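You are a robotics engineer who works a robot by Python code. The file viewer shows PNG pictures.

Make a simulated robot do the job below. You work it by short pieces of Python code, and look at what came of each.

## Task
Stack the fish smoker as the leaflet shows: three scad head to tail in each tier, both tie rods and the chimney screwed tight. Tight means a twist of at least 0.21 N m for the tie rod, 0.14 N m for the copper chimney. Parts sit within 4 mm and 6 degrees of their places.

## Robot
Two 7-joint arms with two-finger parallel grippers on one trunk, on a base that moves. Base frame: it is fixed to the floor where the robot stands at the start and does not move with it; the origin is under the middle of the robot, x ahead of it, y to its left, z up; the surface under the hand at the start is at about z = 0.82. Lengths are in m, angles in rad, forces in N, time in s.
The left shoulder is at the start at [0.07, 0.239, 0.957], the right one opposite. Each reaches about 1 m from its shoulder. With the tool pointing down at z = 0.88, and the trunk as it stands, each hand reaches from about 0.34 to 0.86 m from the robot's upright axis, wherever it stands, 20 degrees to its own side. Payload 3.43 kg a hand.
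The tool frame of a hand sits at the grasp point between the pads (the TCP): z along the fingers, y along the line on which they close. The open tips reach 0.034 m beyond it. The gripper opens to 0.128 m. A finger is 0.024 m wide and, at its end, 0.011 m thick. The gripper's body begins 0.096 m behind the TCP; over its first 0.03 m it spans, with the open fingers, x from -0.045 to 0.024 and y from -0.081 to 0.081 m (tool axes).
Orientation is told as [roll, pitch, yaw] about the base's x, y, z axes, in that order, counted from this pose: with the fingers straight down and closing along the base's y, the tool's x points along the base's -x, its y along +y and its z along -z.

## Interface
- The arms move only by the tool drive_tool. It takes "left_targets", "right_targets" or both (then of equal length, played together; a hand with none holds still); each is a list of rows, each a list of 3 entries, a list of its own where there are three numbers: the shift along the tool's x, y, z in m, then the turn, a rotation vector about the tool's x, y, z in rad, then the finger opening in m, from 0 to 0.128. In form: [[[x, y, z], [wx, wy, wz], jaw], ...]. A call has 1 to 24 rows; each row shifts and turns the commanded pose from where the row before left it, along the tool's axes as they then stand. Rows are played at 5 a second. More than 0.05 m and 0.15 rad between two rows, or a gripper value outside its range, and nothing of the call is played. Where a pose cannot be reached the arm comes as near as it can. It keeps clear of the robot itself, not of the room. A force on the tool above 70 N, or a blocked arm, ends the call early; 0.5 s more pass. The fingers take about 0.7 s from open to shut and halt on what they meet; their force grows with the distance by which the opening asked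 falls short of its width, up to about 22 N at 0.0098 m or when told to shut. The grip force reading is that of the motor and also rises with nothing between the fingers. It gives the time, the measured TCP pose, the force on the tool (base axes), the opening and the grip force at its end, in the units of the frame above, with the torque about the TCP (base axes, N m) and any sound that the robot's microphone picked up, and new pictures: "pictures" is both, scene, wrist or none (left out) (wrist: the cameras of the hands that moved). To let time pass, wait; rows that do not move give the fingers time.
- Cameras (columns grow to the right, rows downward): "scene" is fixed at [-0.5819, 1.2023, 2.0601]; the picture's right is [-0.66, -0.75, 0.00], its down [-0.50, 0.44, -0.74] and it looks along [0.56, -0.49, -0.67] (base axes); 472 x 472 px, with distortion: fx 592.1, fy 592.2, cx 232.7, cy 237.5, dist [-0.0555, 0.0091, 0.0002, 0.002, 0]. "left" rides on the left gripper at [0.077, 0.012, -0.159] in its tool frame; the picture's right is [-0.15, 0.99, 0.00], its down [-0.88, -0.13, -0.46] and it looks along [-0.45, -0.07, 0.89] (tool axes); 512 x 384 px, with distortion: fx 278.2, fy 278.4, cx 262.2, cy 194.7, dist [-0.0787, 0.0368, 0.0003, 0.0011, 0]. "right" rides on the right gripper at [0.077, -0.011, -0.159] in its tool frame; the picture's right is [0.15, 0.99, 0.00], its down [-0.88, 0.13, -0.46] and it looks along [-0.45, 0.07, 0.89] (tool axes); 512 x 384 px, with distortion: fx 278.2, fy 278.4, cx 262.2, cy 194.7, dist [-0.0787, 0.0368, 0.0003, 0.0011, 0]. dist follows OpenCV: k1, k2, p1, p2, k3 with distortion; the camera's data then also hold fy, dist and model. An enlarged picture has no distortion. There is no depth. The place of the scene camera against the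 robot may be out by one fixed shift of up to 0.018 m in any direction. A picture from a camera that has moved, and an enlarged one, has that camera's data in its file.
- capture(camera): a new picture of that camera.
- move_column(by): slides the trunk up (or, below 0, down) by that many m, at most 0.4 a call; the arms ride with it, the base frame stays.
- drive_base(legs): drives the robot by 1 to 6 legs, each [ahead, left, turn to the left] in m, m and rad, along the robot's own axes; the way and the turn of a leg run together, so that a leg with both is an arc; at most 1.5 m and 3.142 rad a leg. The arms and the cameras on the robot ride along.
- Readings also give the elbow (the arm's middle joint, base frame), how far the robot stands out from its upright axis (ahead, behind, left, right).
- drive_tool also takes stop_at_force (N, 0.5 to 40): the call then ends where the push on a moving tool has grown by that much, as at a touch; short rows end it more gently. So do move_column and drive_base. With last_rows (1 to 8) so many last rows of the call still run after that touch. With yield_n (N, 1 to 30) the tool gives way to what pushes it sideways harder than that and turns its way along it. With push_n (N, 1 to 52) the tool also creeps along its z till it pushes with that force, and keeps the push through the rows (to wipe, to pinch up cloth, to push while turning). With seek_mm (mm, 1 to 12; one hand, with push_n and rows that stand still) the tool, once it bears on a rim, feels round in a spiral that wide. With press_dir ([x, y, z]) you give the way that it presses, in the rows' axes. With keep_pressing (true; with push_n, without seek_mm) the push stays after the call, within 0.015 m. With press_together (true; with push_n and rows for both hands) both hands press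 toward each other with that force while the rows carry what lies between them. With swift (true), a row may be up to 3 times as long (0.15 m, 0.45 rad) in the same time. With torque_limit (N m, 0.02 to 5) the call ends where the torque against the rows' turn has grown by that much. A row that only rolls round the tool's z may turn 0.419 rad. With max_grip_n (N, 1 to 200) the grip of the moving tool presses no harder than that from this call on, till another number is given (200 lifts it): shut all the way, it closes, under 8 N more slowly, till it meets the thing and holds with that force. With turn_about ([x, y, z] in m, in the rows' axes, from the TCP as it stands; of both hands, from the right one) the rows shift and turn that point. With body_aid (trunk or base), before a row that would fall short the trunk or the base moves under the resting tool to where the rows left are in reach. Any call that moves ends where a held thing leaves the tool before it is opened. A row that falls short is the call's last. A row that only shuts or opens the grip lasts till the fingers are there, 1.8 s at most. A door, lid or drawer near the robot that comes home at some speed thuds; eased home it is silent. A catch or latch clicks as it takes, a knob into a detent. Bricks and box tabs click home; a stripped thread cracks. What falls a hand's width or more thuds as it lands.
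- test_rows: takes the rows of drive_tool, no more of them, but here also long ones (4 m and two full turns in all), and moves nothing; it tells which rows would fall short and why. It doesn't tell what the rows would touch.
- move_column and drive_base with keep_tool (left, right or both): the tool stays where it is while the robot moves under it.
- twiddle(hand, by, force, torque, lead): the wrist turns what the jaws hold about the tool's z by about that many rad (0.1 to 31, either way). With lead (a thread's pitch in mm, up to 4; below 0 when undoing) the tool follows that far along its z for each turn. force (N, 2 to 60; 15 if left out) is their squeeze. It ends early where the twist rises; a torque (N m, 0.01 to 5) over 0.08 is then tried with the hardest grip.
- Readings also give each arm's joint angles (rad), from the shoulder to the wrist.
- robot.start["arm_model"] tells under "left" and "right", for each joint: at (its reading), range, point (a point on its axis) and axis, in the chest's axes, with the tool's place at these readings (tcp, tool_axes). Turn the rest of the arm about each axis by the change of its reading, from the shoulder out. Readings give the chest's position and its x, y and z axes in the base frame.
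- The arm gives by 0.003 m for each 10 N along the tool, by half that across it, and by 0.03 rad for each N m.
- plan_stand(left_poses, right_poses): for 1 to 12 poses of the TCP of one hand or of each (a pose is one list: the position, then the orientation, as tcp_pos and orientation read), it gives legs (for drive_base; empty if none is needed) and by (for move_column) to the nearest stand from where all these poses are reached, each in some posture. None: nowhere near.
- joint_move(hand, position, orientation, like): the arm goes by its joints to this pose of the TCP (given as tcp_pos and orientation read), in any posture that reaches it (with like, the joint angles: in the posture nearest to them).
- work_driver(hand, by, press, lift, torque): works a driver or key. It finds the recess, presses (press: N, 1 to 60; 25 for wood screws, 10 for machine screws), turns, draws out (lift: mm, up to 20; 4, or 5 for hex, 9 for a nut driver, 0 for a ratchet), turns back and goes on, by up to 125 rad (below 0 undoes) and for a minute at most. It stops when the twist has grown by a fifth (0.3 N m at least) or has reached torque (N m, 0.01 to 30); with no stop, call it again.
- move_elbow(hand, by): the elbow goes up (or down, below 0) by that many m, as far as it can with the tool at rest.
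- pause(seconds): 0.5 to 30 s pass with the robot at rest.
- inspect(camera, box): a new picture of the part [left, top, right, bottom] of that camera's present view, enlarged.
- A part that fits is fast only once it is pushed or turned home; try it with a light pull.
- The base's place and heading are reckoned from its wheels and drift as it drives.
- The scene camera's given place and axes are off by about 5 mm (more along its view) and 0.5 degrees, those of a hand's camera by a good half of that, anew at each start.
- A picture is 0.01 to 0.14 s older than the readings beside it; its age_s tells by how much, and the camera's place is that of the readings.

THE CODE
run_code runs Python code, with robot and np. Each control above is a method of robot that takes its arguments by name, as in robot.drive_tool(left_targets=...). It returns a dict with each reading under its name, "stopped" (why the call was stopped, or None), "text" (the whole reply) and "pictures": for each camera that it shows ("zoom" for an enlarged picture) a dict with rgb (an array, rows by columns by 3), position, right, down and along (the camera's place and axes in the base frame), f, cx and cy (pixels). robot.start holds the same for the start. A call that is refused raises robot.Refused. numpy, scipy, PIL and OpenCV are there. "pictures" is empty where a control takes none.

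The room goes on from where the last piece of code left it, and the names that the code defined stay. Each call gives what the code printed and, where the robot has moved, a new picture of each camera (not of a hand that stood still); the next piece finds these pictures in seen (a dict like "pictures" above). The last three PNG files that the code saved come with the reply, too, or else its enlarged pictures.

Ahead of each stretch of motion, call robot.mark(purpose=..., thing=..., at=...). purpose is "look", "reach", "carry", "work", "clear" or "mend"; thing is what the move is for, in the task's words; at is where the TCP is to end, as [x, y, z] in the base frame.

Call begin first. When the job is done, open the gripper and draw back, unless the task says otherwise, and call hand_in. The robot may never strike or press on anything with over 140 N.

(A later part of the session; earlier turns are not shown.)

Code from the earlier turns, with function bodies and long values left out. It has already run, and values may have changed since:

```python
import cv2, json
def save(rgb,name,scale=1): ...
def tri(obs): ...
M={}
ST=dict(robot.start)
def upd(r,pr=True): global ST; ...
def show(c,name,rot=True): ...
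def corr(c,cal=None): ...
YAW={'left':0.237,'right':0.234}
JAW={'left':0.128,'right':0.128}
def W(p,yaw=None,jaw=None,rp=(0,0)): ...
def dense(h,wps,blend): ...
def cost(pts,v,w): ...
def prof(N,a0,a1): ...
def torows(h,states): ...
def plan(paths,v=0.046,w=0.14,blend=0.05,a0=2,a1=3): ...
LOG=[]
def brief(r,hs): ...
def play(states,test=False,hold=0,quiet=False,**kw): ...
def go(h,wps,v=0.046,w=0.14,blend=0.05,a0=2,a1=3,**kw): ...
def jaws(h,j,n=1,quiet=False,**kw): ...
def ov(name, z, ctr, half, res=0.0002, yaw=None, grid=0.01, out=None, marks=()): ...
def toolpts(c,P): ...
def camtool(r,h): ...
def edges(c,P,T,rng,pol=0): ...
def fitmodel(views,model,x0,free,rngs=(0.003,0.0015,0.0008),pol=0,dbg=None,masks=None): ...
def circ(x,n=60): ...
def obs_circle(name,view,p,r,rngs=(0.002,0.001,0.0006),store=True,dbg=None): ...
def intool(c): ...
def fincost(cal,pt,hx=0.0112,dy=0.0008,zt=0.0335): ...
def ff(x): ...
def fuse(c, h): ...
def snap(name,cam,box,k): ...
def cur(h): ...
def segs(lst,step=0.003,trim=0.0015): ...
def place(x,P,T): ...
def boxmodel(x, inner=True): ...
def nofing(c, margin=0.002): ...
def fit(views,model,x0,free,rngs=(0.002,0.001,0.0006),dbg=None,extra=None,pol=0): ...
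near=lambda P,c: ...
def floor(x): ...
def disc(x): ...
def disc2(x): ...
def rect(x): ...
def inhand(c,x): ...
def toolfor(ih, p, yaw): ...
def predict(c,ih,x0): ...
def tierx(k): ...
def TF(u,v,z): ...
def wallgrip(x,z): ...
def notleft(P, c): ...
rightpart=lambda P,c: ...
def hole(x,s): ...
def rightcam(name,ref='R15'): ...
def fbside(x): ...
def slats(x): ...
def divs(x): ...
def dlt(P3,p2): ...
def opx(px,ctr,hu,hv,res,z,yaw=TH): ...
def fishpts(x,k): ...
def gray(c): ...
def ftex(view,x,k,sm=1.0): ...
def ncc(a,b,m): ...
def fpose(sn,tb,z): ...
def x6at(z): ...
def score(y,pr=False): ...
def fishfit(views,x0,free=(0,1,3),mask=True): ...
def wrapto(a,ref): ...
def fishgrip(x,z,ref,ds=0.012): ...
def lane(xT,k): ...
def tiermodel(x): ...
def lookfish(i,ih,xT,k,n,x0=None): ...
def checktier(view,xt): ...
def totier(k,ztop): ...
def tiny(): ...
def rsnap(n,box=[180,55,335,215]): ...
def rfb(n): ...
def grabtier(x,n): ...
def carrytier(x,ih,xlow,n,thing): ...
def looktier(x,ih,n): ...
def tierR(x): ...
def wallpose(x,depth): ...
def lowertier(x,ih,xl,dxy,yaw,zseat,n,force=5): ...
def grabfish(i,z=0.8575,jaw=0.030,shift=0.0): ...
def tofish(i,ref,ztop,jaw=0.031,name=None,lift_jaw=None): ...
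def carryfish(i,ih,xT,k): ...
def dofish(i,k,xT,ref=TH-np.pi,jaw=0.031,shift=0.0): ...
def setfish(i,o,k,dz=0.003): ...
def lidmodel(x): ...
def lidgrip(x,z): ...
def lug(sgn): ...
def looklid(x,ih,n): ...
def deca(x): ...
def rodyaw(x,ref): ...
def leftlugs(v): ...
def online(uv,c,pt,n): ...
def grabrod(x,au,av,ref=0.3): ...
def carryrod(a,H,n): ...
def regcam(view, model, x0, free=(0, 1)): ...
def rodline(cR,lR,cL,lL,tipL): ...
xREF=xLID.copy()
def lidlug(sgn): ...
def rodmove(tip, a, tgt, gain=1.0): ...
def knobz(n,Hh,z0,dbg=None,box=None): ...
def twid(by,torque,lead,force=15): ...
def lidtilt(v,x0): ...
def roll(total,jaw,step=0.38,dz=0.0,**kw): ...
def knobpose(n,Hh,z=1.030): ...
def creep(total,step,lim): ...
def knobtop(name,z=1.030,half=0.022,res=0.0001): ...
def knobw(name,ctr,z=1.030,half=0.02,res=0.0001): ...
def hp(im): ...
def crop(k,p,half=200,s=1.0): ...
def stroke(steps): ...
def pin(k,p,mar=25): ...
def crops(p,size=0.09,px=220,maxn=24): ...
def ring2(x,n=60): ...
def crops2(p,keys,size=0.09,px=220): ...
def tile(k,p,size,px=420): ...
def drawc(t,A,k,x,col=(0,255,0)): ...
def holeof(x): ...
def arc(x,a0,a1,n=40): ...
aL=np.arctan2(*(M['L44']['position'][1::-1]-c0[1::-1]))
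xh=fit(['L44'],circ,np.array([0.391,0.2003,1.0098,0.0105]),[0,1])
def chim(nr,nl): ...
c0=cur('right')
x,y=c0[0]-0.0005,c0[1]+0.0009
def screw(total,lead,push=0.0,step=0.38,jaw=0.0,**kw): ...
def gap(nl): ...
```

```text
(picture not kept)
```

```python
for i in range(3):
    jaws('right',0.038,quiet=True)
    screw(-5.35,0.0,step=0.42,jaw=0.038)
    jaws('right',0.0)
    r=screw(5.35,0.0015,step=0.42,torque_limit=0.15)
    if r['stopped'] or np.linalg.norm(r['right_contact_force'])>12: break
def gap(nl,zs=(1.0102,1.011,1.012,1.0135)):
    snap(nl,'left',[270,165,355,229],6)
    for z in zs:
        xb2=fit([nl],lambda x:arc(x,aL-1.2,aL+1.2),np.array([0.391,xh[0][1],z,0.014]),[0,2],(0.001,0.0007,0.0004))
        print('gap mm',round((xb2[0][2]-1.0098)*1000,2),xb2[0][:2].round(4),np.round(xb2[1:],2))
    t,A=tile(nl,(0.3905,0.2,1.022),0.06,700); save(t,'a.png'); tiny()
gap('L48')
```

```text
t=579.0 stopped=None
 right p=[0.3918, 0.2011, 1.0604] o=[0.001, 0.006, 1.248] F=[1.0, -0.6, -0.1] T=[-0.01, 0.04, 0.01] w=0.0378 g=0.0 q=[1.64, 0.35, -1.41, 1.9, -1.45, 1.72, -2.59] elb=[0.43, -0.13, 1.25]
 right joints allow a turn about the tool's z of: [6.283, -0.349]
turned -5.355
t=579.6 stopped=None
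 right p=[0.391, 0.2002, 1.06] o=[0.003, 0.009, 1.25] F=[-2.5, 0.3, -0.2] T=[0.0, -0.02, -0.04] w=0.0265 g=22.5 q=[1.64, 0.35, -1.42, 1.9, -1.45, 1.72, -2.59] elb=[0.43, -0.13, 1.25]
 right joints allow a turn about the tool's z of: [6.283, -0.349]
t=583.1 stopped=None
 right p=[0.3911, 0.2003, 1.0586] o=[0.0, -0.002, 2.182] F=[-3.4, 2.3, 0.3] T=[0.06, -0.01, 0.05] w=0.0264 g=22.3 q=[1.92, 0.35, -1.76, 1.91, -1.29, 1.4, 2.69] elb=[0.41, -0.14, 1.34]
 right joints allow a turn about the tool's z of: [0.349, -5.76]
turned 5.349
t=587.3 stopped=None
 right p=[0.3897, 0.1993, 1.0589] o=[0.001, 0.001, 1.243] F=[-0.3, -0.5, 0.0] T=[-0.01, 0.01, -0.01] w=0.0377 g=0.2 q=[1.62, 0.35, -1.4, 1.91, -1.46, 1.73, -2.58] elb=[0.43, -0.13, 1.24]
 right joints allow a turn about the tool's z of: [6.283, -0.349]
turned -5.344
t=587.9 stopped=None
 right p=[0.39, 0.1992, 1.0591] o=[0.001, 0.003, 1.243] F=[-1.7, 0.3, 0.1] T=[0.0, -0.03, -0.03] w=0.0268 g=22.2 q=[1.62, 0.35, -1.41, 1.91, -1.46, 1.73, -2.59] elb=[0.43, -0.13, 1.24]
 right joints allow a turn about the tool's z of: [6.283, -0.349]
t=591.4 stopped=None
 right p=[0.3914, 0.2006, 1.0576] o=[-0.002, 0.002, 2.183] F=[1.6, -0.3, 0.9] T=[0.02, -0.03, 0.02] w=0.0267 g=22.4 q=[1.91, 0.35, -1.76, 1.91, -1.29, 1.4, 2.7] elb=[0.41, -0.14, 1.34]
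 right joints allow a turn about the tool's z of: [0.349, -5.76]
turned 5.343
t=595.7 stopped=None
 right p=[0.3907, 0.201, 1.0578] o=[0.0, 0.007, 1.249] F=[0.0, 1.0, -0.6] T=[0.03, -0.01, 0.01] w=0.0378 g=0.2 q=[1.64, 0.35, -1.41, 1.9, -1.45, 1.72, -2.59] elb=[0.43, -0.13, 1.24]
 right joints allow a turn about the tool's z of: [6.283, -0.349]
turned -5.349
t=596.3 stopped=None
 right p=[0.3909, 0.1999, 1.0582] o=[0.002, 0.007, 1.252] F=[1.3, -0.1, -0.3] T=[0.04, -0.05, 0.0] w=0.0264 g=21.9 q=[1.64, 0.35, -1.41, 1.9, -1.45, 1.72, -2.59] elb=[0.43, -0.13, 1.24]
 right joints allow a turn about the tool's z of: [6.283, -0.349]
t=598.6 stopped=stopped in row 10 (right hand): the torque grew by the amount asked; the commanded pose is now the measured one
 right p=[0.391, 0.1995, 1.0578] o=[-0.001, -0.004, -1.536] F=[-1.1, -0.3, 0.9] T=[-0.02, -0.09, -0.09] w=0.0272 g=22.0 q=[1.75, 0.36, -1.56, 1.91, -1.39, 1.59, 0.18] elb=[0.42, -0.14, 1.28]
 right joints allow a turn about the tool's z of: [3.491, -3.142] | stopped in row 10 (right hand): the torque grew by the amount asked; the commanded pose is now the measured one
turned 2.785
gap mm 0.65 [0.391  0.2006] [0.04 1.  ]
gap mm 0.66 [0.391  0.2006] [0.02 1.  ]
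gap mm 0.87 [0.3912 0.2006] [0.23 0.92]
gap mm 4.05 [0.3907 0.2006] [0.36 1.  ]
at 599 s; pictures: scene, right, a.png, z.png
```

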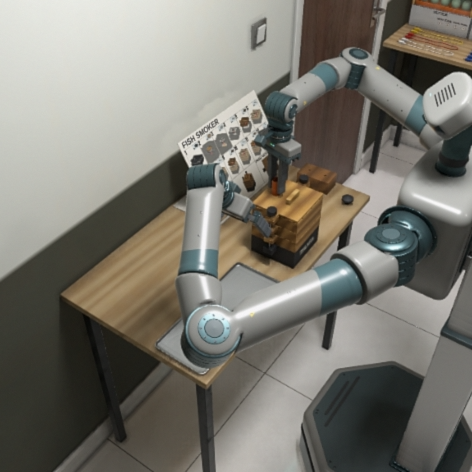

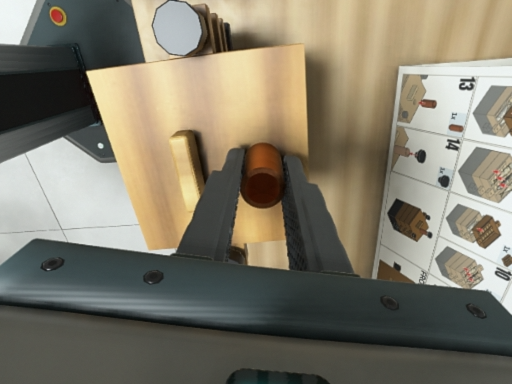

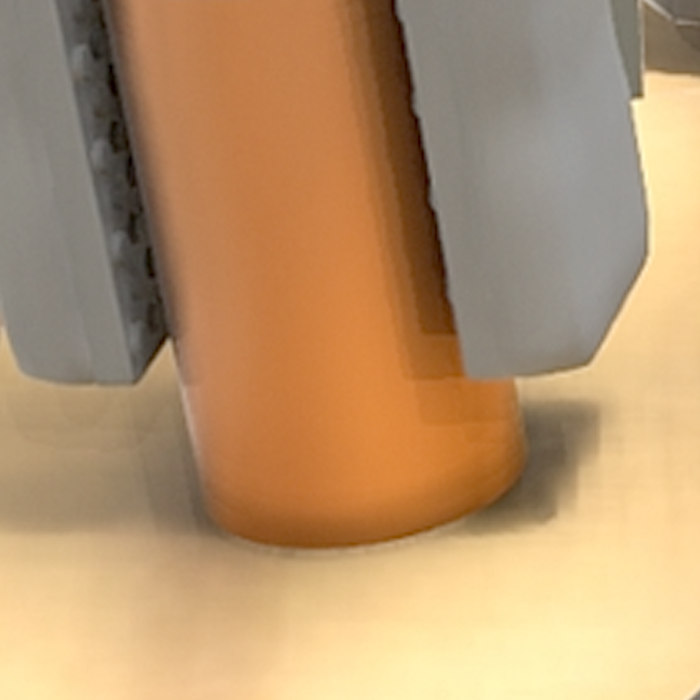

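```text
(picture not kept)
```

```python
snap('R50','right',[212,140,314,222],5)
for i in range(4):
    r=stroke([0.04]*4)
    if r['right_torque'][2]>0.21 or r.get('heard'): break
snap('R51','right',[212,140,314,222],5)
gap('L49',(1.0100,1.0106))
im=np.hstack([np.rot90(M[k]['rgb'],2) for k in ['R50','R51']]).astype(np.float32); save(np.clip(255*(im/255)**0.5,0,255).astype(np.uint8),'b.png')
```

```text
hand turned 0.119 T [0.04, -0.05, 0.14] F [-0.4, -1.4, 2.7] w 0.0268 j7 0.291 None None
hand turned 0.166 T [0.04, -0.03, -0.01] F [-0.8, 1.5, 0.6] w 0.0264 j7 0.456 None None
hand turned 0.152 T [0.02, -0.03, 0.19] F [2.0, 1.1, -0.1] w 0.0257 j7 0.611 None None
hand turned 0.161 T [-0.02, 0.01, 0.22] F [2.1, -1.2, 0.1] w 0.0257 j7 0.768 None None
gap mm 0.66 [0.3909 0.2006] [0.25 1.  ]
gap mm 0.66 [0.3909 0.2006] [0.23 1.  ]
at 604 s; pictures: scene, right, a.png, z.png, b.png
```

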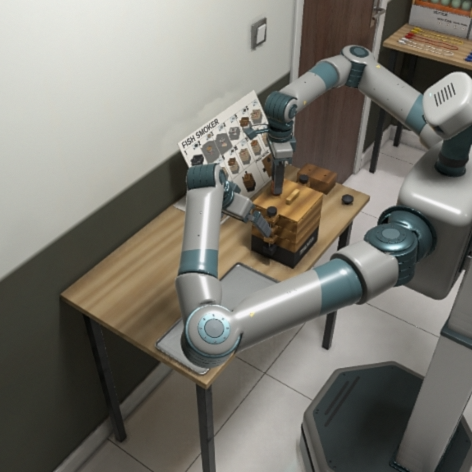

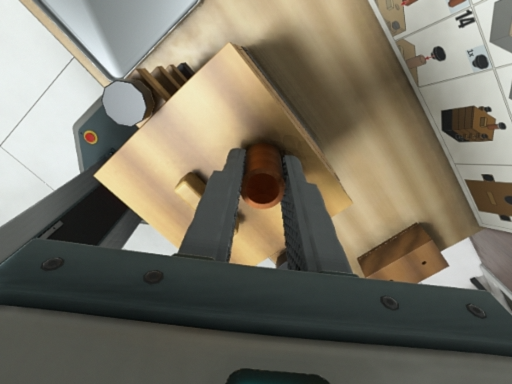

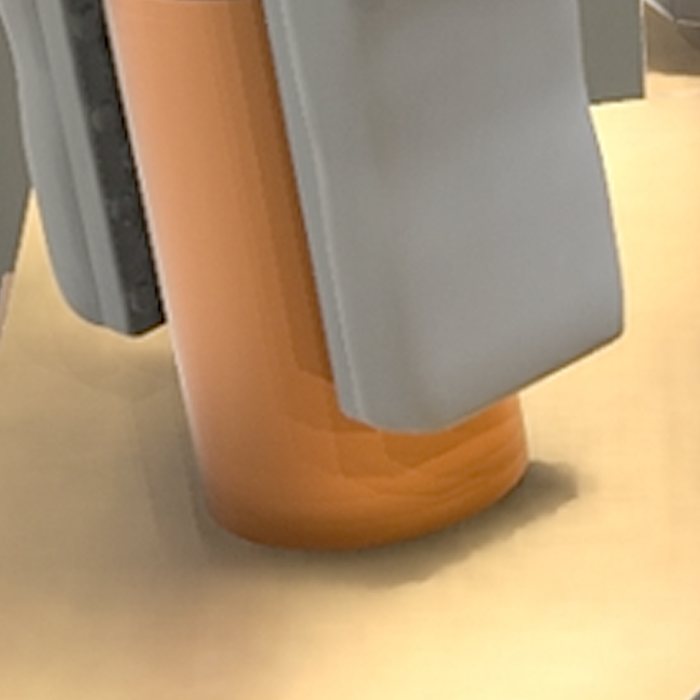

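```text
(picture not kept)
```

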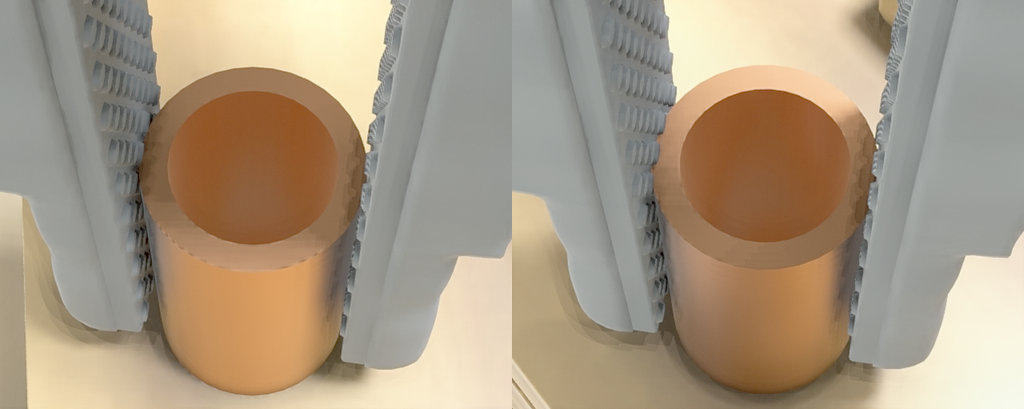

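```python
r=stroke([0.04]*4)
gap('L50',(1.0106,))
for k in ['L46','L47','L48','L49','L50']:
    z={'L46':1.016,'L47':1.0146}.get(k,1.0105)
    f_=fit([k],lambda x:arc(x,aL-1.0,aL+1.0),np.array([0.391,xh[0][1],z,0.014]),[0,2],(0.001,0.0006,0.0003)); print(k,round((f_[0][2]-1.0098)*1000,2),f_[0][0].round(5),np.round(f_[1:],2))
for k in ['R49','R50','R51']:
    t=M[k]['tcp']; f_=fit([k],ring2,np.array([t[0],t[1],1.061 if k!='R49' else 1.066,0.014,0.01046]),[0,1,2]); print(k,f_[0][:3].round(4),np.round(f_[1:],2))
```

```text
hand turned 0.156 T [0.06, 0.0, 0.3] F [2.1, -0.3, 3.2] w 0.0268 j7 0.923 None None
gap mm 0.58 [0.3909 0.2006] [0.21 1.  ]
L46 6.36 0.39069 [0.02 1.  ]
L47 4.77 0.39101 [0.03 1.  ]
L48 0.63 0.39103 [0.03 1.  ]
L49 0.66 0.39101 [0.25 1.  ]
L50 0.57 0.39098 [0.25 1.  ]
R49 [0.3917 0.1987 1.066 ] [0.05 1.  ]
R50 [0.391  0.2005 1.0604] [0.15 0.94]
R51 [0.3912 0.2    1.0604] [0.13 0.98]
at 605 s; pictures: scene, right, a.png, z.png
```

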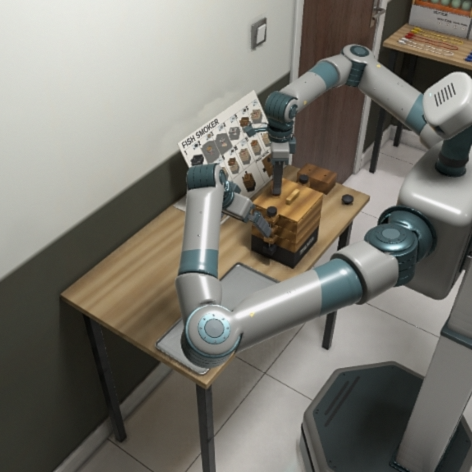

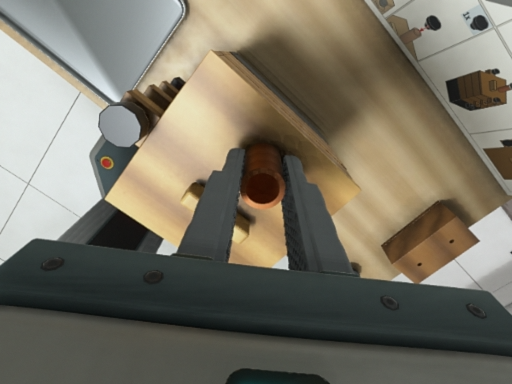

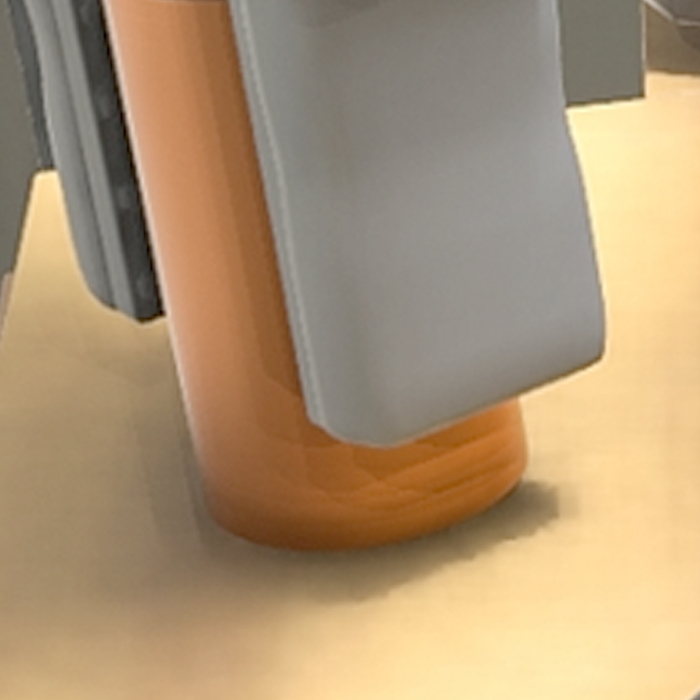

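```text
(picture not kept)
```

```python
xK=fit(['R43c'],circ,np.array([0.368,-0.124,0.843,0.02]),[0,1,3],(0.003,0.0015,0.0007)); print(xK)
for vs in (['R43c','S4'],['R43c','R7'],['R43c','S4','S0','R7','R41c']):
    print(vs,fit(vs,circ,xK[0],[0,1,2,3],(0.002,0.001,0.0006)))
xK2=fit(['R43c','S4','R7'],circ,xK[0],[0,1,2,3],(0.002,0.001,0.0006))[0]
out=[]
for k in ['R43c','S4','R7']:
    t,A=tile(k,(xK2[0],xK2[1],0.835),0.06)
    drawc(t,A,k,xK2); drawc(t,A,k,xK2-[0,0,0.007,0],(0,255,255)); drawc(t,A,k,[xK2[0],xK2[1],0.8205,0.0085],(255,0,0)); out.append(t)
save(np.hstack(out),'a.png')
c=M['R44']; save(cv2.resize(np.ascontiguousarray(np.rot90(c['rgb'],1))[0:130,340:496],None,fx=6,fy=6,interpolation=cv2.INTER_CUBIC),'b.png')
```

```text
(array([ 0.36602399, -0.122286  ,  0.843     ,  0.02011341]), 0.010011523549093241, 1.0)
['R43c', 'S4'] (array([ 0.36610668, -0.11968152,  0.84581053,  0.01978642]), 0.22670067923902365, 0.9875)
['R43c', 'R7'] (array([ 0.36597899, -0.11811427,  0.8470425 ,  0.01925272]), 0.3209143403240553, 0.8863636363636364)
['R43c', 'S4', 'S0', 'R7', 'R41c'] (array([ 0.36575092, -0.11908478,  0.84615339,  0.01983328]), 0.23263744714509532, 0.8902439024390244)
at 605 s; pictures: a.png, b.png
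```

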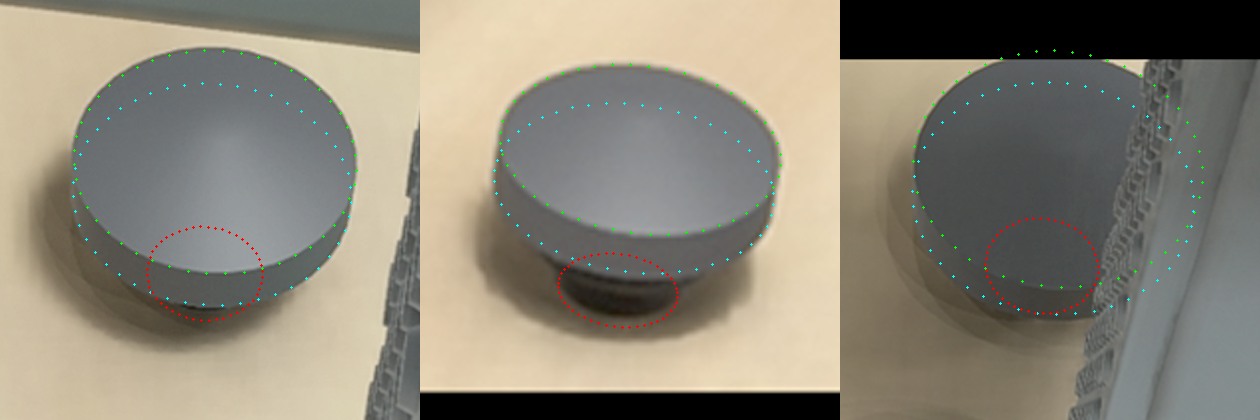

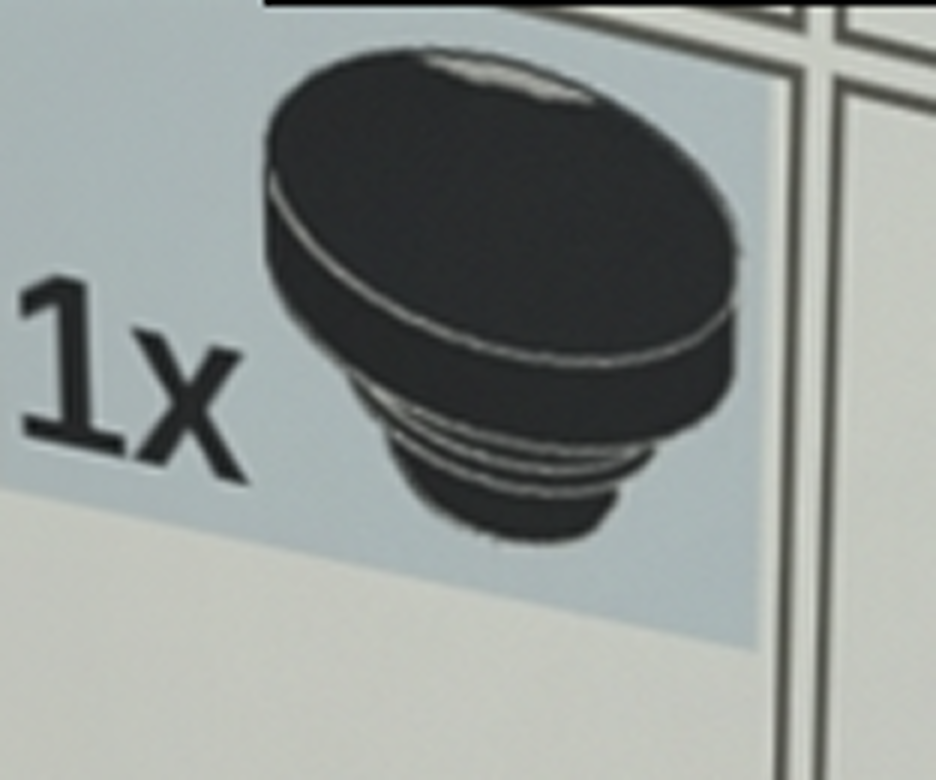

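```python
robot.mark(purpose='clear',thing='copper chimney',at=[0.391,0.2,1.11])
jaws('right',0.048)
c0=cur('right'); print(c0)
KC=np.array([0.366,-0.1195])
robot.mark(purpose='reach',thing='chimney cap',at=[KC[0],KC[1],0.863])
y0=c0[5]; y1=-0.35
wps=[W([c0[0],c0[1],1.116],y0+0.22,0.052),W([0.378,0.06,1.11],y0+0.75,0.06),W([KC[0],KC[1]+0.015,1.02],y1-0.55,0.064),W([KC[0],KC[1],0.895],y1,0.064)]
P=plan({'right':wps},0.042,0.14,0.025,2,3)
play(P)
print(cur('right'))
snap('R52','right',[200,100,330,210],4); show(M['R52'],'a.png')
print(fit(['R52'],circ,np.array([KC[0],KC[1],0.846,0.020]),[0,1,2],(0.003,0.0015,0.0007)),fit(['R52','R43c'],circ,np.array([KC[0],KC[1],0.846,0.020]),[0,1,2,3],(0.003,0.0015,0.0007)))
snap('L51','left',[260,165,362,250],5); show(M['L51'],'b.png'); tiny()
```

```text
t=605.4 stopped=None
 right p=[0.3908, 0.2, 1.056] o=[-0.002, -0.003, -2.299] F=[-1.0, 0.1, 0.7] T=[-0.02, -0.02, -0.03] w=0.0479 g=0.0 q=[1.78, 0.36, -1.6, 1.91, -1.37, 1.55, 0.93] elb=[0.42, -0.14, 1.3]
 right joints allow a turn about the tool's z of: [2.094, -3.84]
[ 3.90598807e-01  1.99874739e-01  1.05553114e+00  1.00924504e-04
 -2.35758091e-03 -2.29765651e+00  4.80000000e-02]
t=609.6 stopped=None
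 right p=[0.3636, -0.1188, 0.8935] o=[0.001, 0.006, -0.361] F=[0.1, -0.1, 0.1] T=[0.02, -0.01, 0.02] w=0.0639 g=0.1 q=[1.4, 1.19, -1.62, 2.35, -1.75, 1.47, -1.38] elb=[0.27, -0.44, 1.17]
 right joints allow a turn about the tool's z of: [4.363, -1.571]
[ 0.36306722 -0.11892932  0.89358168  0.00178601  0.00602549 -0.35946914
  0.064     ]
(array([ 0.36221931, -0.11918094,  0.85313331,  0.02      ]), 0.7657758221043326, 0.6181818181818182) (array([ 0.3659646 , -0.11992254,  0.84574162,  0.01990287]), 0.10012105781246972, 0.9506172839506173)
at 610 s; pictures: scene, right, a.png, b.png, z.png
```

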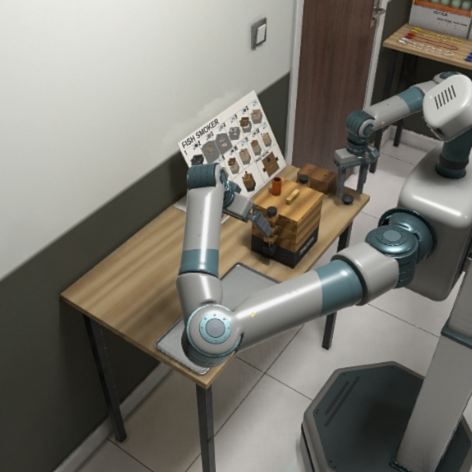

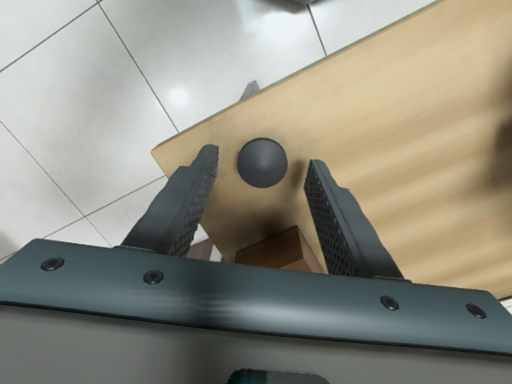

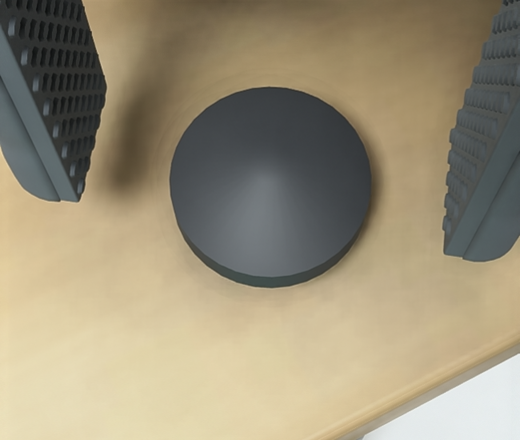

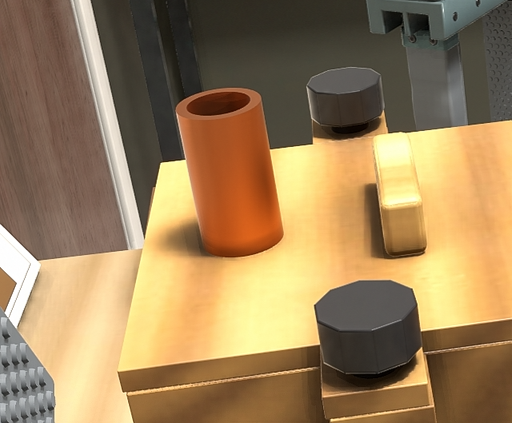

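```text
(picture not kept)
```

```python
xK=np.array([0.36596,-0.11992,0.84574,0.0199])
c0=cur('right'); x,y=c0[0]+0.0019,c0[1]-0.0008
go('right',[W([x,y,0.88],-0.35,0.058),W([x,y,0.863],-0.35,0.052)],v=0.018,a0=1,a1=2)
print(cur('right'))
snap('R53','right',[200,115,330,225],4); 
xk=fit(['R53'],circ,xK,[0,1],(0.002,0.001,0.0006)); print(xk)
t,A=tile('R53',xk[0][:3],0.07,500); drawc(t,A,'R53',xk[0]); save(t,'a.png'); tiny()
```

```text
t=611.0 stopped=None
 right p=[0.3663, -0.1177, 0.8659] o=[-0.004, -0.002, -0.348] F=[-0.5, 0.5, 0.6] T=[0.04, -0.01, -0.01] w=0.0520 g=0.1 q=[1.35, 1.17, -1.64, 2.32, -1.82, 1.43, -1.39] elb=[0.28, -0.44, 1.16]
 right joints allow a turn about the tool's z of: [4.363, -1.571]
[ 0.36628897 -0.11843157  0.86534637 -0.00314179 -0.0018095  -0.34817537
  0.052     ]
(array([ 0.36585604, -0.12006237,  0.84574   ,  0.0199    ]), 0.05484414362815551, 0.9661016949152542)
at 611 s; pictures: scene, right, a.png, z.png
```

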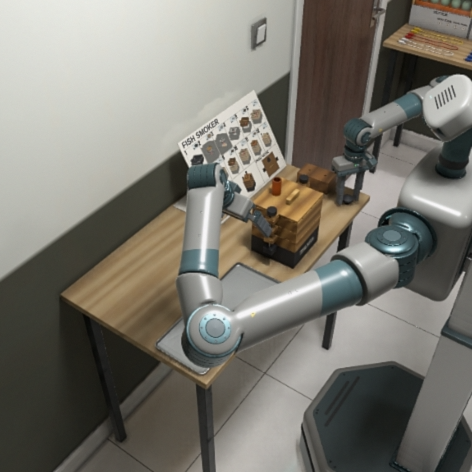

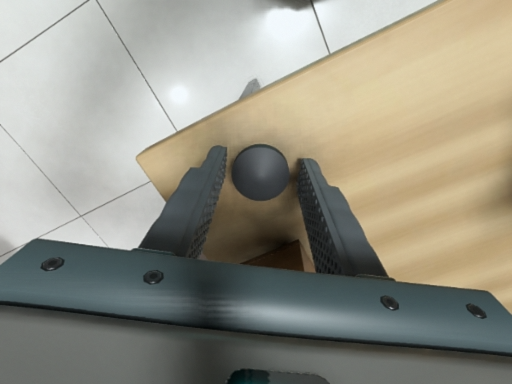

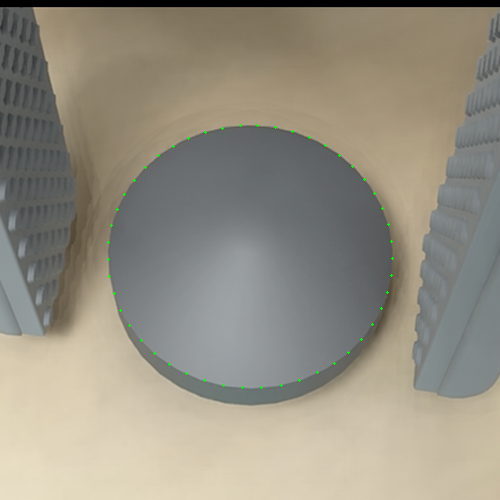

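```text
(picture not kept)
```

```python
jaws('right',0.0)
c0=cur('right'); CT=np.array([0.3909,0.2003,1.0604])
robot.mark(purpose='carry',thing='chimney cap',at=[CT[0],CT[1],1.095])
wps=[W([c0[0],c0[1],0.99],-0.25,0.0),W([0.375,0.0,1.125],0.0,0.0),W([CT[0]+0.001,CT[1],1.128],0.25,0.0),W([CT[0]+0.001,CT[1],1.112],0.25,0.0)]
go('right',wps,v=0.036,w=0.12,blend=0.03,a0=3,a1=3)
print(cur('right'))
snap('R54','right',[110,20,420,255],3); show(M['R54'],'a.png')
snap('L52','left',[275,185,360,249],6); show(M['L52'],'b.png'); tiny()
```

```text
t=611.9 stopped=None
 right p=[0.3665, -0.1178, 0.8657] o=[0.001, -0.002, -0.35] F=[0.4, 0.2, 0.0] T=[-0.02, 0.0, -0.01] w=0.0385 g=21.6 q=[1.35, 1.18, -1.64, 2.33, -1.83, 1.43, -1.39] elb=[0.28, -0.44, 1.16]
 right joints allow a turn about the tool's z of: [4.363, -1.571]
t=616.3 stopped=None
 right p=[0.3903, 0.2013, 1.1127] o=[0.001, 0.002, 0.254] F=[1.0, -0.5, 0.3] T=[-0.05, 0.04, 0.03] w=0.0382 g=21.5 q=[1.77, 0.35, -1.42, 1.86, -1.33, 1.72, -1.61] elb=[0.43, -0.13, 1.29]
 right joints allow a turn about the tool's z of: [5.411, -1.396]
[3.89914356e-01 2.01173191e-01 1.11252090e+00 1.03582201e-03
 7.40535763e-04 2.53506167e-01 0.00000000e+00]
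at 616 s; pictures: scene, right, a.png, b.png, z.png
```

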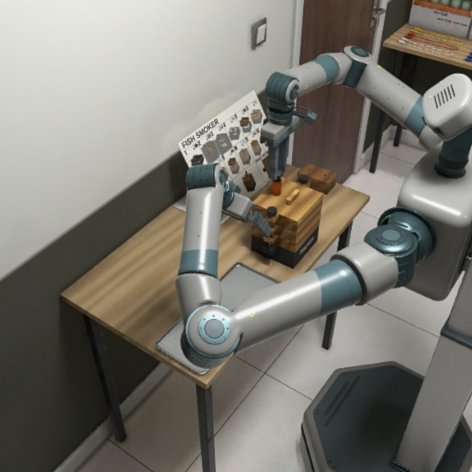

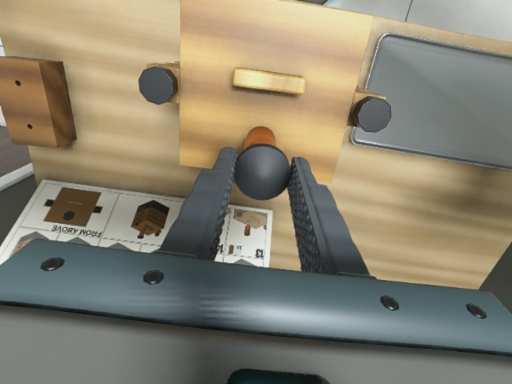

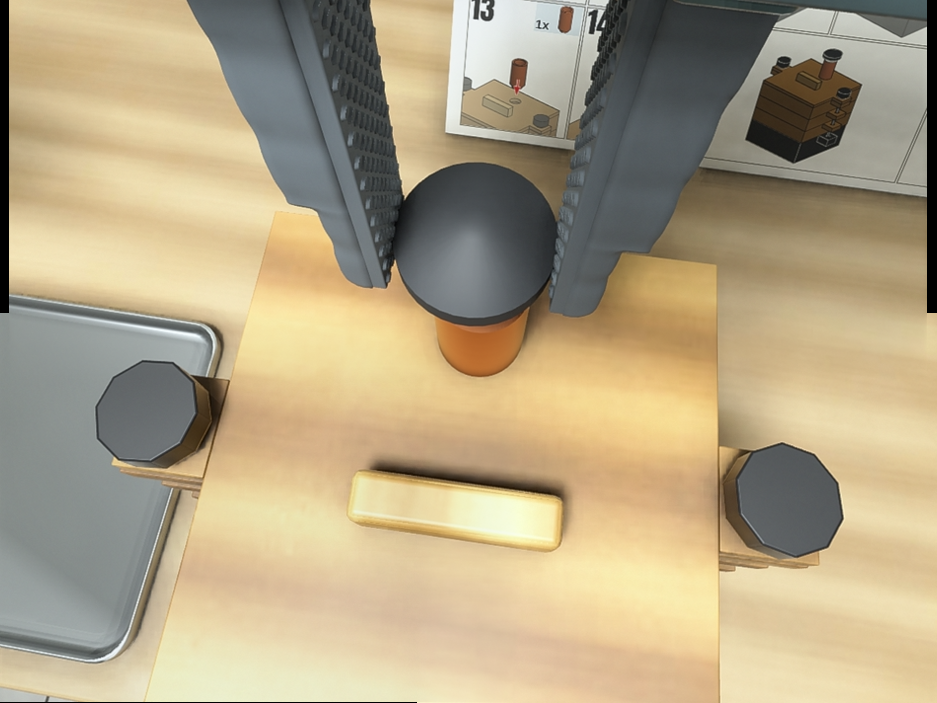

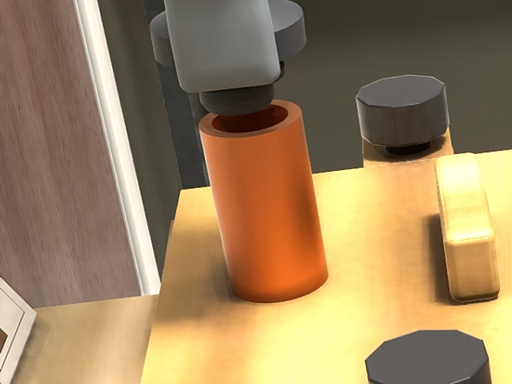

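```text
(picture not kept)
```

```python
def capoff(nr,nl):
    c0=cur('right'); aR=c0[5]+np.pi
    xd=fit([nr],circ,np.array([c0[0],c0[1],c0[2]-0.0196,0.0199]),[0,1],(0.0012,0.0008,0.0005)); print('disc R',xd[0].round(4),np.round(xd[1:],2))
    xf=fit([nr],lambda x:arc(x,aR-1.3,aR+1.3),np.array([0.3908,0.2003,1.0102,0.014]),[0,1],(0.002,0.001,0.0005)); print('foot R',xf[0].round(4),np.round(xf[1:],2))
    xm=fit([nl],lambda x:arc(x,aL-1.7,aL+1.7),np.array([0.391,0.2005,1.0604,0.014]),[0,1],(0.0012,0.0008,0.0005)); print('mouth L',xm[0].round(4),np.round(xm[1:],2))
    xp=fit([nl],lambda x:arc(x,aL-1.2,aL+1.2),np.array([c0[0]+0.0004,c0[1]+0.0005,c0[2]-0.0448,0.008]),[0,1,3],(0.0012,0.0008,0.0005)); print('plug L',xp[0].round(4),np.round(xp[1:],2))
    t,A=tile(nl,(0.3905,0.2,1.07),0.06,600); drawc(t,A,nl,xm[0],(0,0,255)); drawc(t,A,nl,xp[0]); drawc(t,A,nl,xd[0]+[0.0004,0.0005,0,0],(0,255,255))
    t2,A=tile(nr,(0.3905,0.2,1.06),0.08,600); drawc(t2,A,nr,xd[0]); drawc(t2,A,nr,xf[0],(0,0,255)); drawc(t2,A,nr,xf[0]+[0,0,0.05,0],(0,255,255))
    save(np.hstack([t,t2]),'a.png')
    print('R off',((xf[0]-xd[0])[:2]*1000).round(1),'L off',((xm[0]-xp[0])[:2]*1000).round(1))
capoff('R54','L52')
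```

```text
disc R [0.3893 0.2007 1.0929 0.0199] [0.16 0.95]
foot R [0.3903 0.199  1.0102 0.014 ] [0.01 1.  ]
mouth L [0.3909 0.1996 1.0604 0.014 ] [0.03 1.  ]
plug L [0.3898 0.1994 1.0677 0.0106] [0.21 1.  ]
R off [ 1.1 -1.7] L off [1.1 0.2]
at 616 s; pictures: a.png
```

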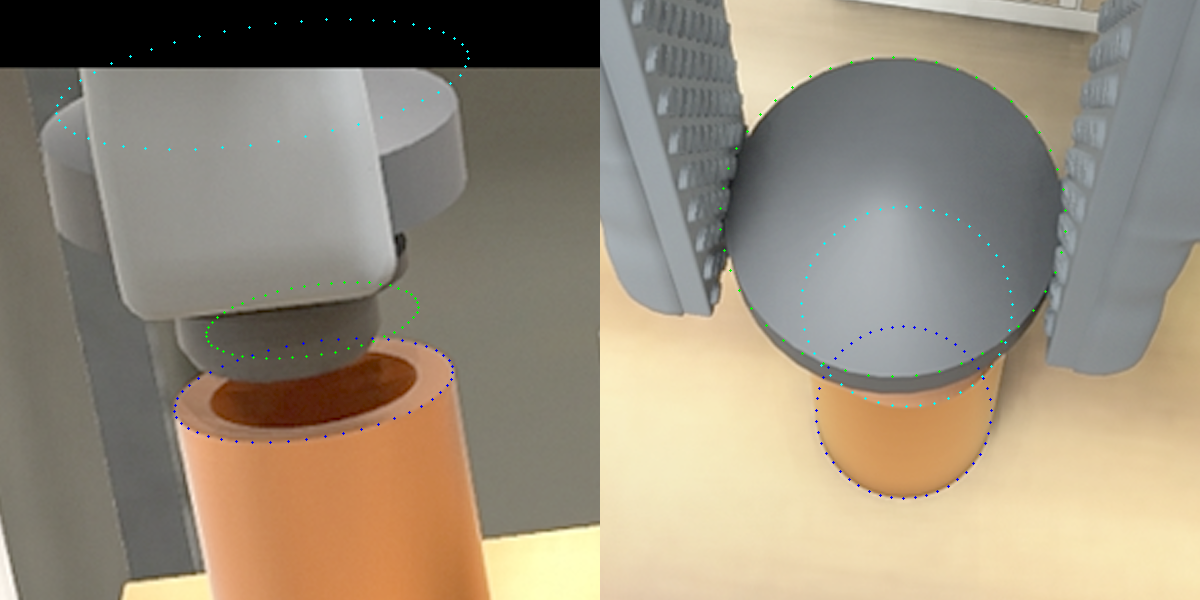

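```python
snap('L53','left',[275,195,360,275],6)
t,A=tile('L53',(0.3909,0.2,1.068),0.07,1000)
for z in np.arange(1.03,1.105,0.005):
    m=corr(M['L53']); d=np.array([0.3909,0.1996+ (1.0604-z)*0.02,z])-m['position']; zz=d@m['along']; q=np.array([m['cx']+m['f']*(d@m['right'])/zz,m['cy']+m['f']*(d@m['down'])/zz])@A[:,:2].T+A[:,2]
    cv2.circle(t,tuple(int(v) for v in q),2,(0,255,0),-1)
A53=A; save(t,'a.png'); tiny(); print(corr(M['L53'])['position'],aL)
```

```text
[0.2296139  0.60693713 1.21975511] 1.9386468811680526
at 616 s; pictures: a.png, z.png
```

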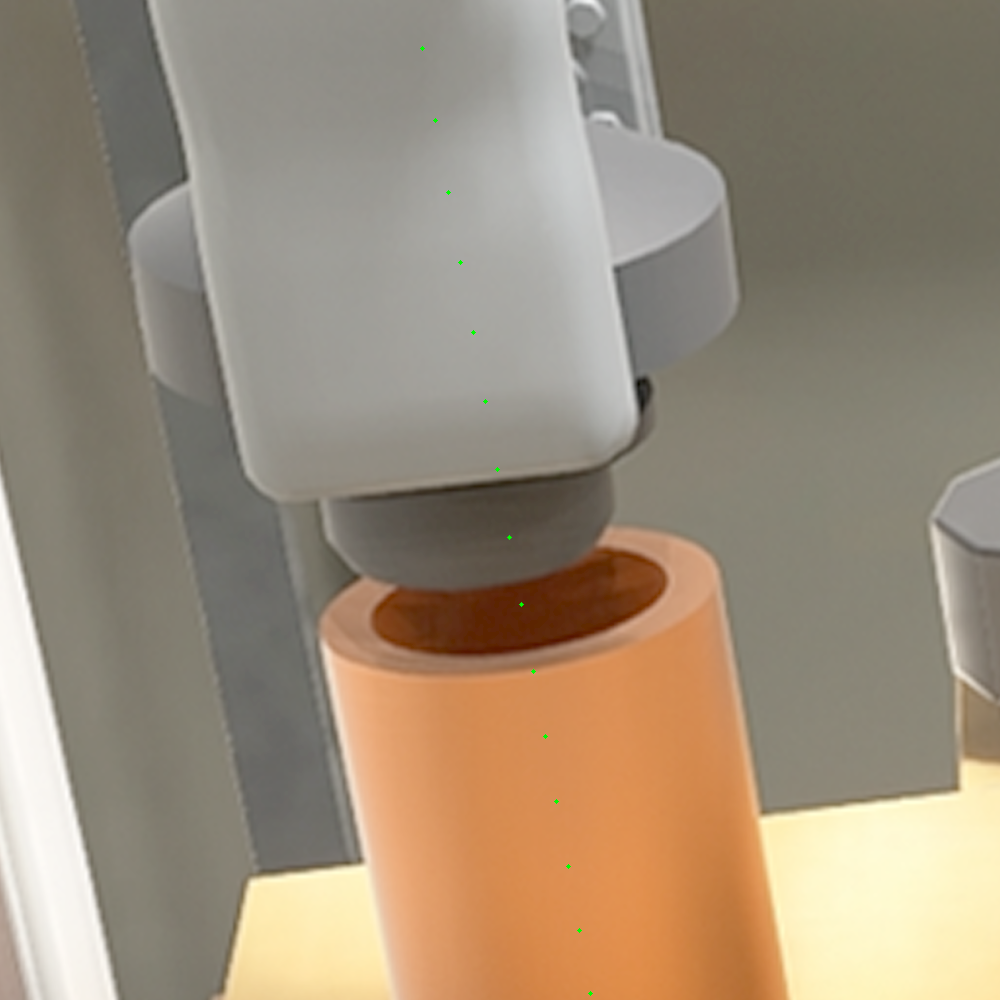

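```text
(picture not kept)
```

```python
print(fit(['R54'],circ,np.array([0.3905,0.201,1.090,0.0199]),[0,1,2],(0.0012,0.0008,0.0005)))
print(fit(['R53'],circ,xK,[0,1,2],(0.0012,0.0008,0.0005)),M['R53']['tcp'],M['R54']['tcp'])
Ai=cv2.invertAffineTransform(A53)
def pk(q): return Ai[:,:2]@np.array(q,float)+Ai[:,2]
cl=corr(M['L53']); cr=corr(M['R54'])
xd=fit(['R54'],circ,np.array([0.3905,0.201,1.090,0.0199]),[0,1],(0.0012,0.0008,0.0005))[0]
def pj(p,m):
    d=np.array(p)-m['position']; zz=d@m['along']; return np.array([m['cx']+m['f']*(d@m['right'])/zz,m['cy']+m['f']*(d@m['down'])/zz])
aR=0.2535+np.pi
xf=fit(['R54'],lambda x:arc(x,aR-1.3,aR+1.3),np.array([0.3903,0.199,1.0102,0.014]),[0,1],(0.001,0.0005))[0]
xfl=fit(['L52'],lambda x:arc(x,aL-1.2,aL+1.2),np.array([0.391,0.2005,1.0102,0.014]),[0,1],(0.001,0.0005))[0]
pf,e=tri([(pj(xf[:3],cr),cr),(pj(xfl[:3],corr(M['L52'])),corr(M['L52']))]); print('foot',pf,e)
pd,e=tri([(pj(xd[:3],cr),cr),(pk((426,220)),cl)]); print('disc',pd,e)
```

```text
(array([0.38951522, 0.20071461, 1.09233041, 0.0199    ]), 0.15566021272999406, 0.9743589743589743)
(array([ 0.36584905, -0.12005973,  0.84575564,  0.0199    ]), 0.10247017237120722, 0.9661016949152542) [ 0.36628897 -0.11843157  0.86534637] [0.38991436 0.20117319 1.1125209 ]
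foot [0.39081042 0.19913792 1.00998636] [0.00041697816061364785, 0.00041697816061367425]
disc [0.39140209 0.20133395 1.08865556] [0.0005397926728267493, 0.0005397926728268963]
at 616 s; pictures: none, as the robot has not moved
```

```python
snap('R55','right',[200,115,330,225],4)
a=np.rot90(M['R53']['rgb'],2); b=np.rot90(M['R55']['rgb'],2); h=min(a.shape[0],b.shape[0])
im=np.hstack([a[:h],b[:h]]).astype(np.float32); save(np.clip(255*(im/255)**0.6,0,255).astype(np.uint8),'b.png')
t,A=tile('L53',(0.3909,0.2,1.068),0.07,1000)
tc,R=M['R55']['tcp'],M['R55']['R']
for yy in (0.019,0.030):
    for xx in (-0.012,0.012):
        for zz in (0.034,0.024,0.014,0.004):
            q=pj(tc+R@np.array([xx,yy,zz]),cl)@A[:,:2].T+A[:,2]; cv2.circle(t,tuple(int(v) for v in q),3,(255,0,0) if yy>0.02 else (255,255,0),-1)
drawc(t,A,'L53',[0.3895+0.0006,0.2007+0.0012,1.0915,0.02],(0,255,0))
save(t,'a.png'); tiny()
```

```text
at 616 s; pictures: b.png, a.png, z.png
```

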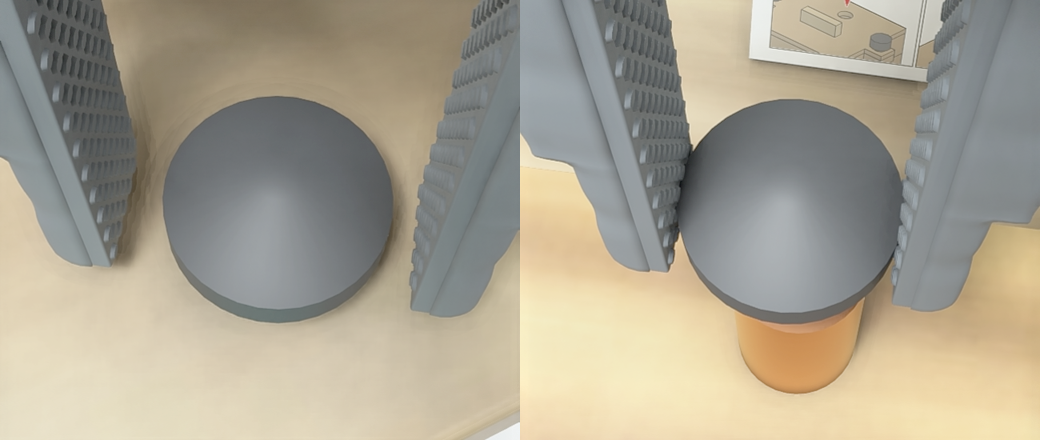

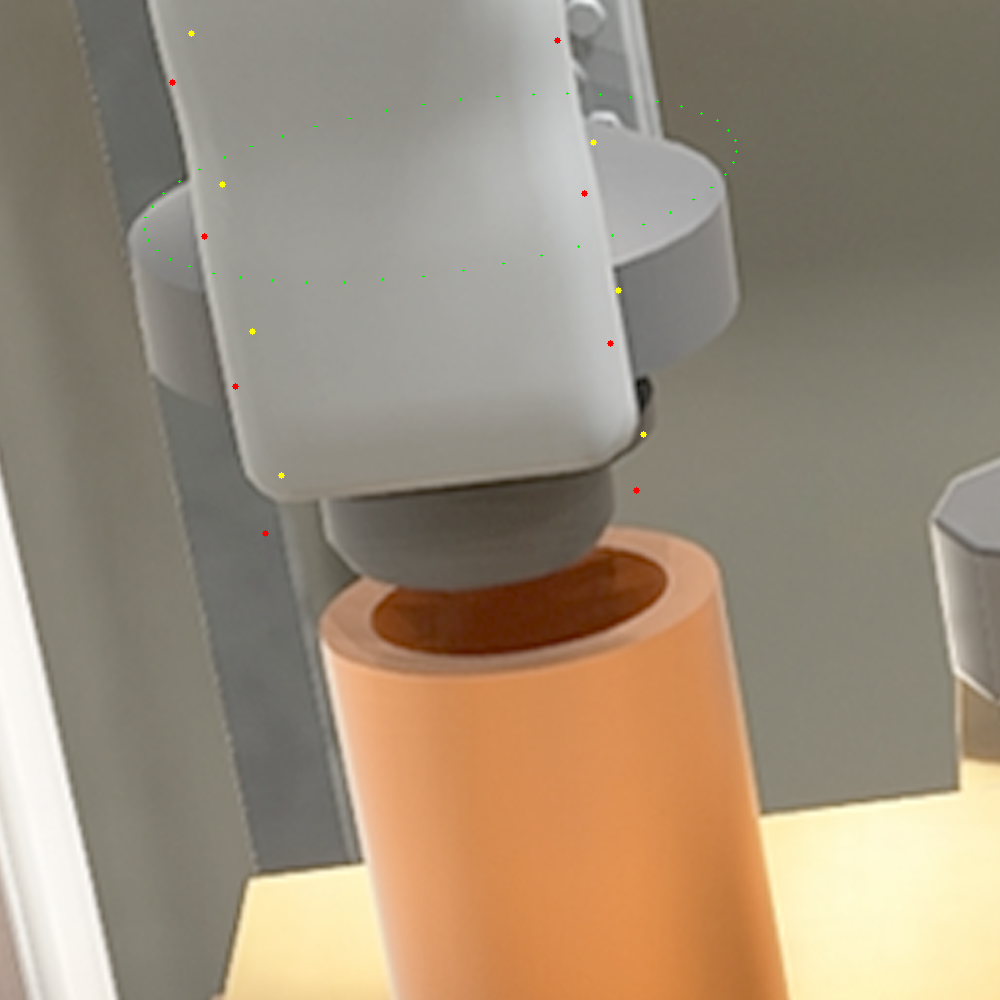

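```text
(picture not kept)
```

```python
c0=cur('right'); x,y=c0[0]-0.0023,c0[1]-0.0019
go('right',[W([x,y,c0[2]-0.0025],0.25,0.0),W([x,y,c0[2]-0.020],0.25,0.0)],v=0.0022,blend=0.0005,a0=1,a1=1,stop_at_force=4)
print(cur('right'))
snap('L54','left',[275,195,360,259],6); snap('R56','right',[200,115,330,225],4)
t,A=tile('L54',(0.3909,0.2,1.062),0.06,700); t2,_=tile('R56',(0.3909,0.2,1.07),0.08,700)
save(np.hstack([t,t2]),'a.png'); tiny()
```

```text
t=618.5 stopped=stopped in row 9 (right hand): the force on the tool changed by as much as was asked; the commanded pose now lies on the row's line, as far along as the tool got
 right p=[0.3895, 0.2007, 1.0993] o=[0.001, 0.002, 0.254] F=[2.0, 1.6, -0.5] T=[0.06, 0.05, 0.0] w=0.0382 g=22.2 q=[1.75, 0.36, -1.43, 1.88, -1.35, 1.71, -1.61] elb=[0.43, -0.14, 1.29]
 right joints allow a turn about the tool's z of: [5.236, -1.396] | heard: snap | stopped in row 9 (right hand): the force on the tool changed by as much as was asked; the commanded pose now lies on the row's line, as far along as the tool got
[0.38962723 0.20005305 1.09920279 0.0017499  0.00177337 0.25361307
 0.        ]
at 619 s; pictures: scene, right, a.png, z.png
```

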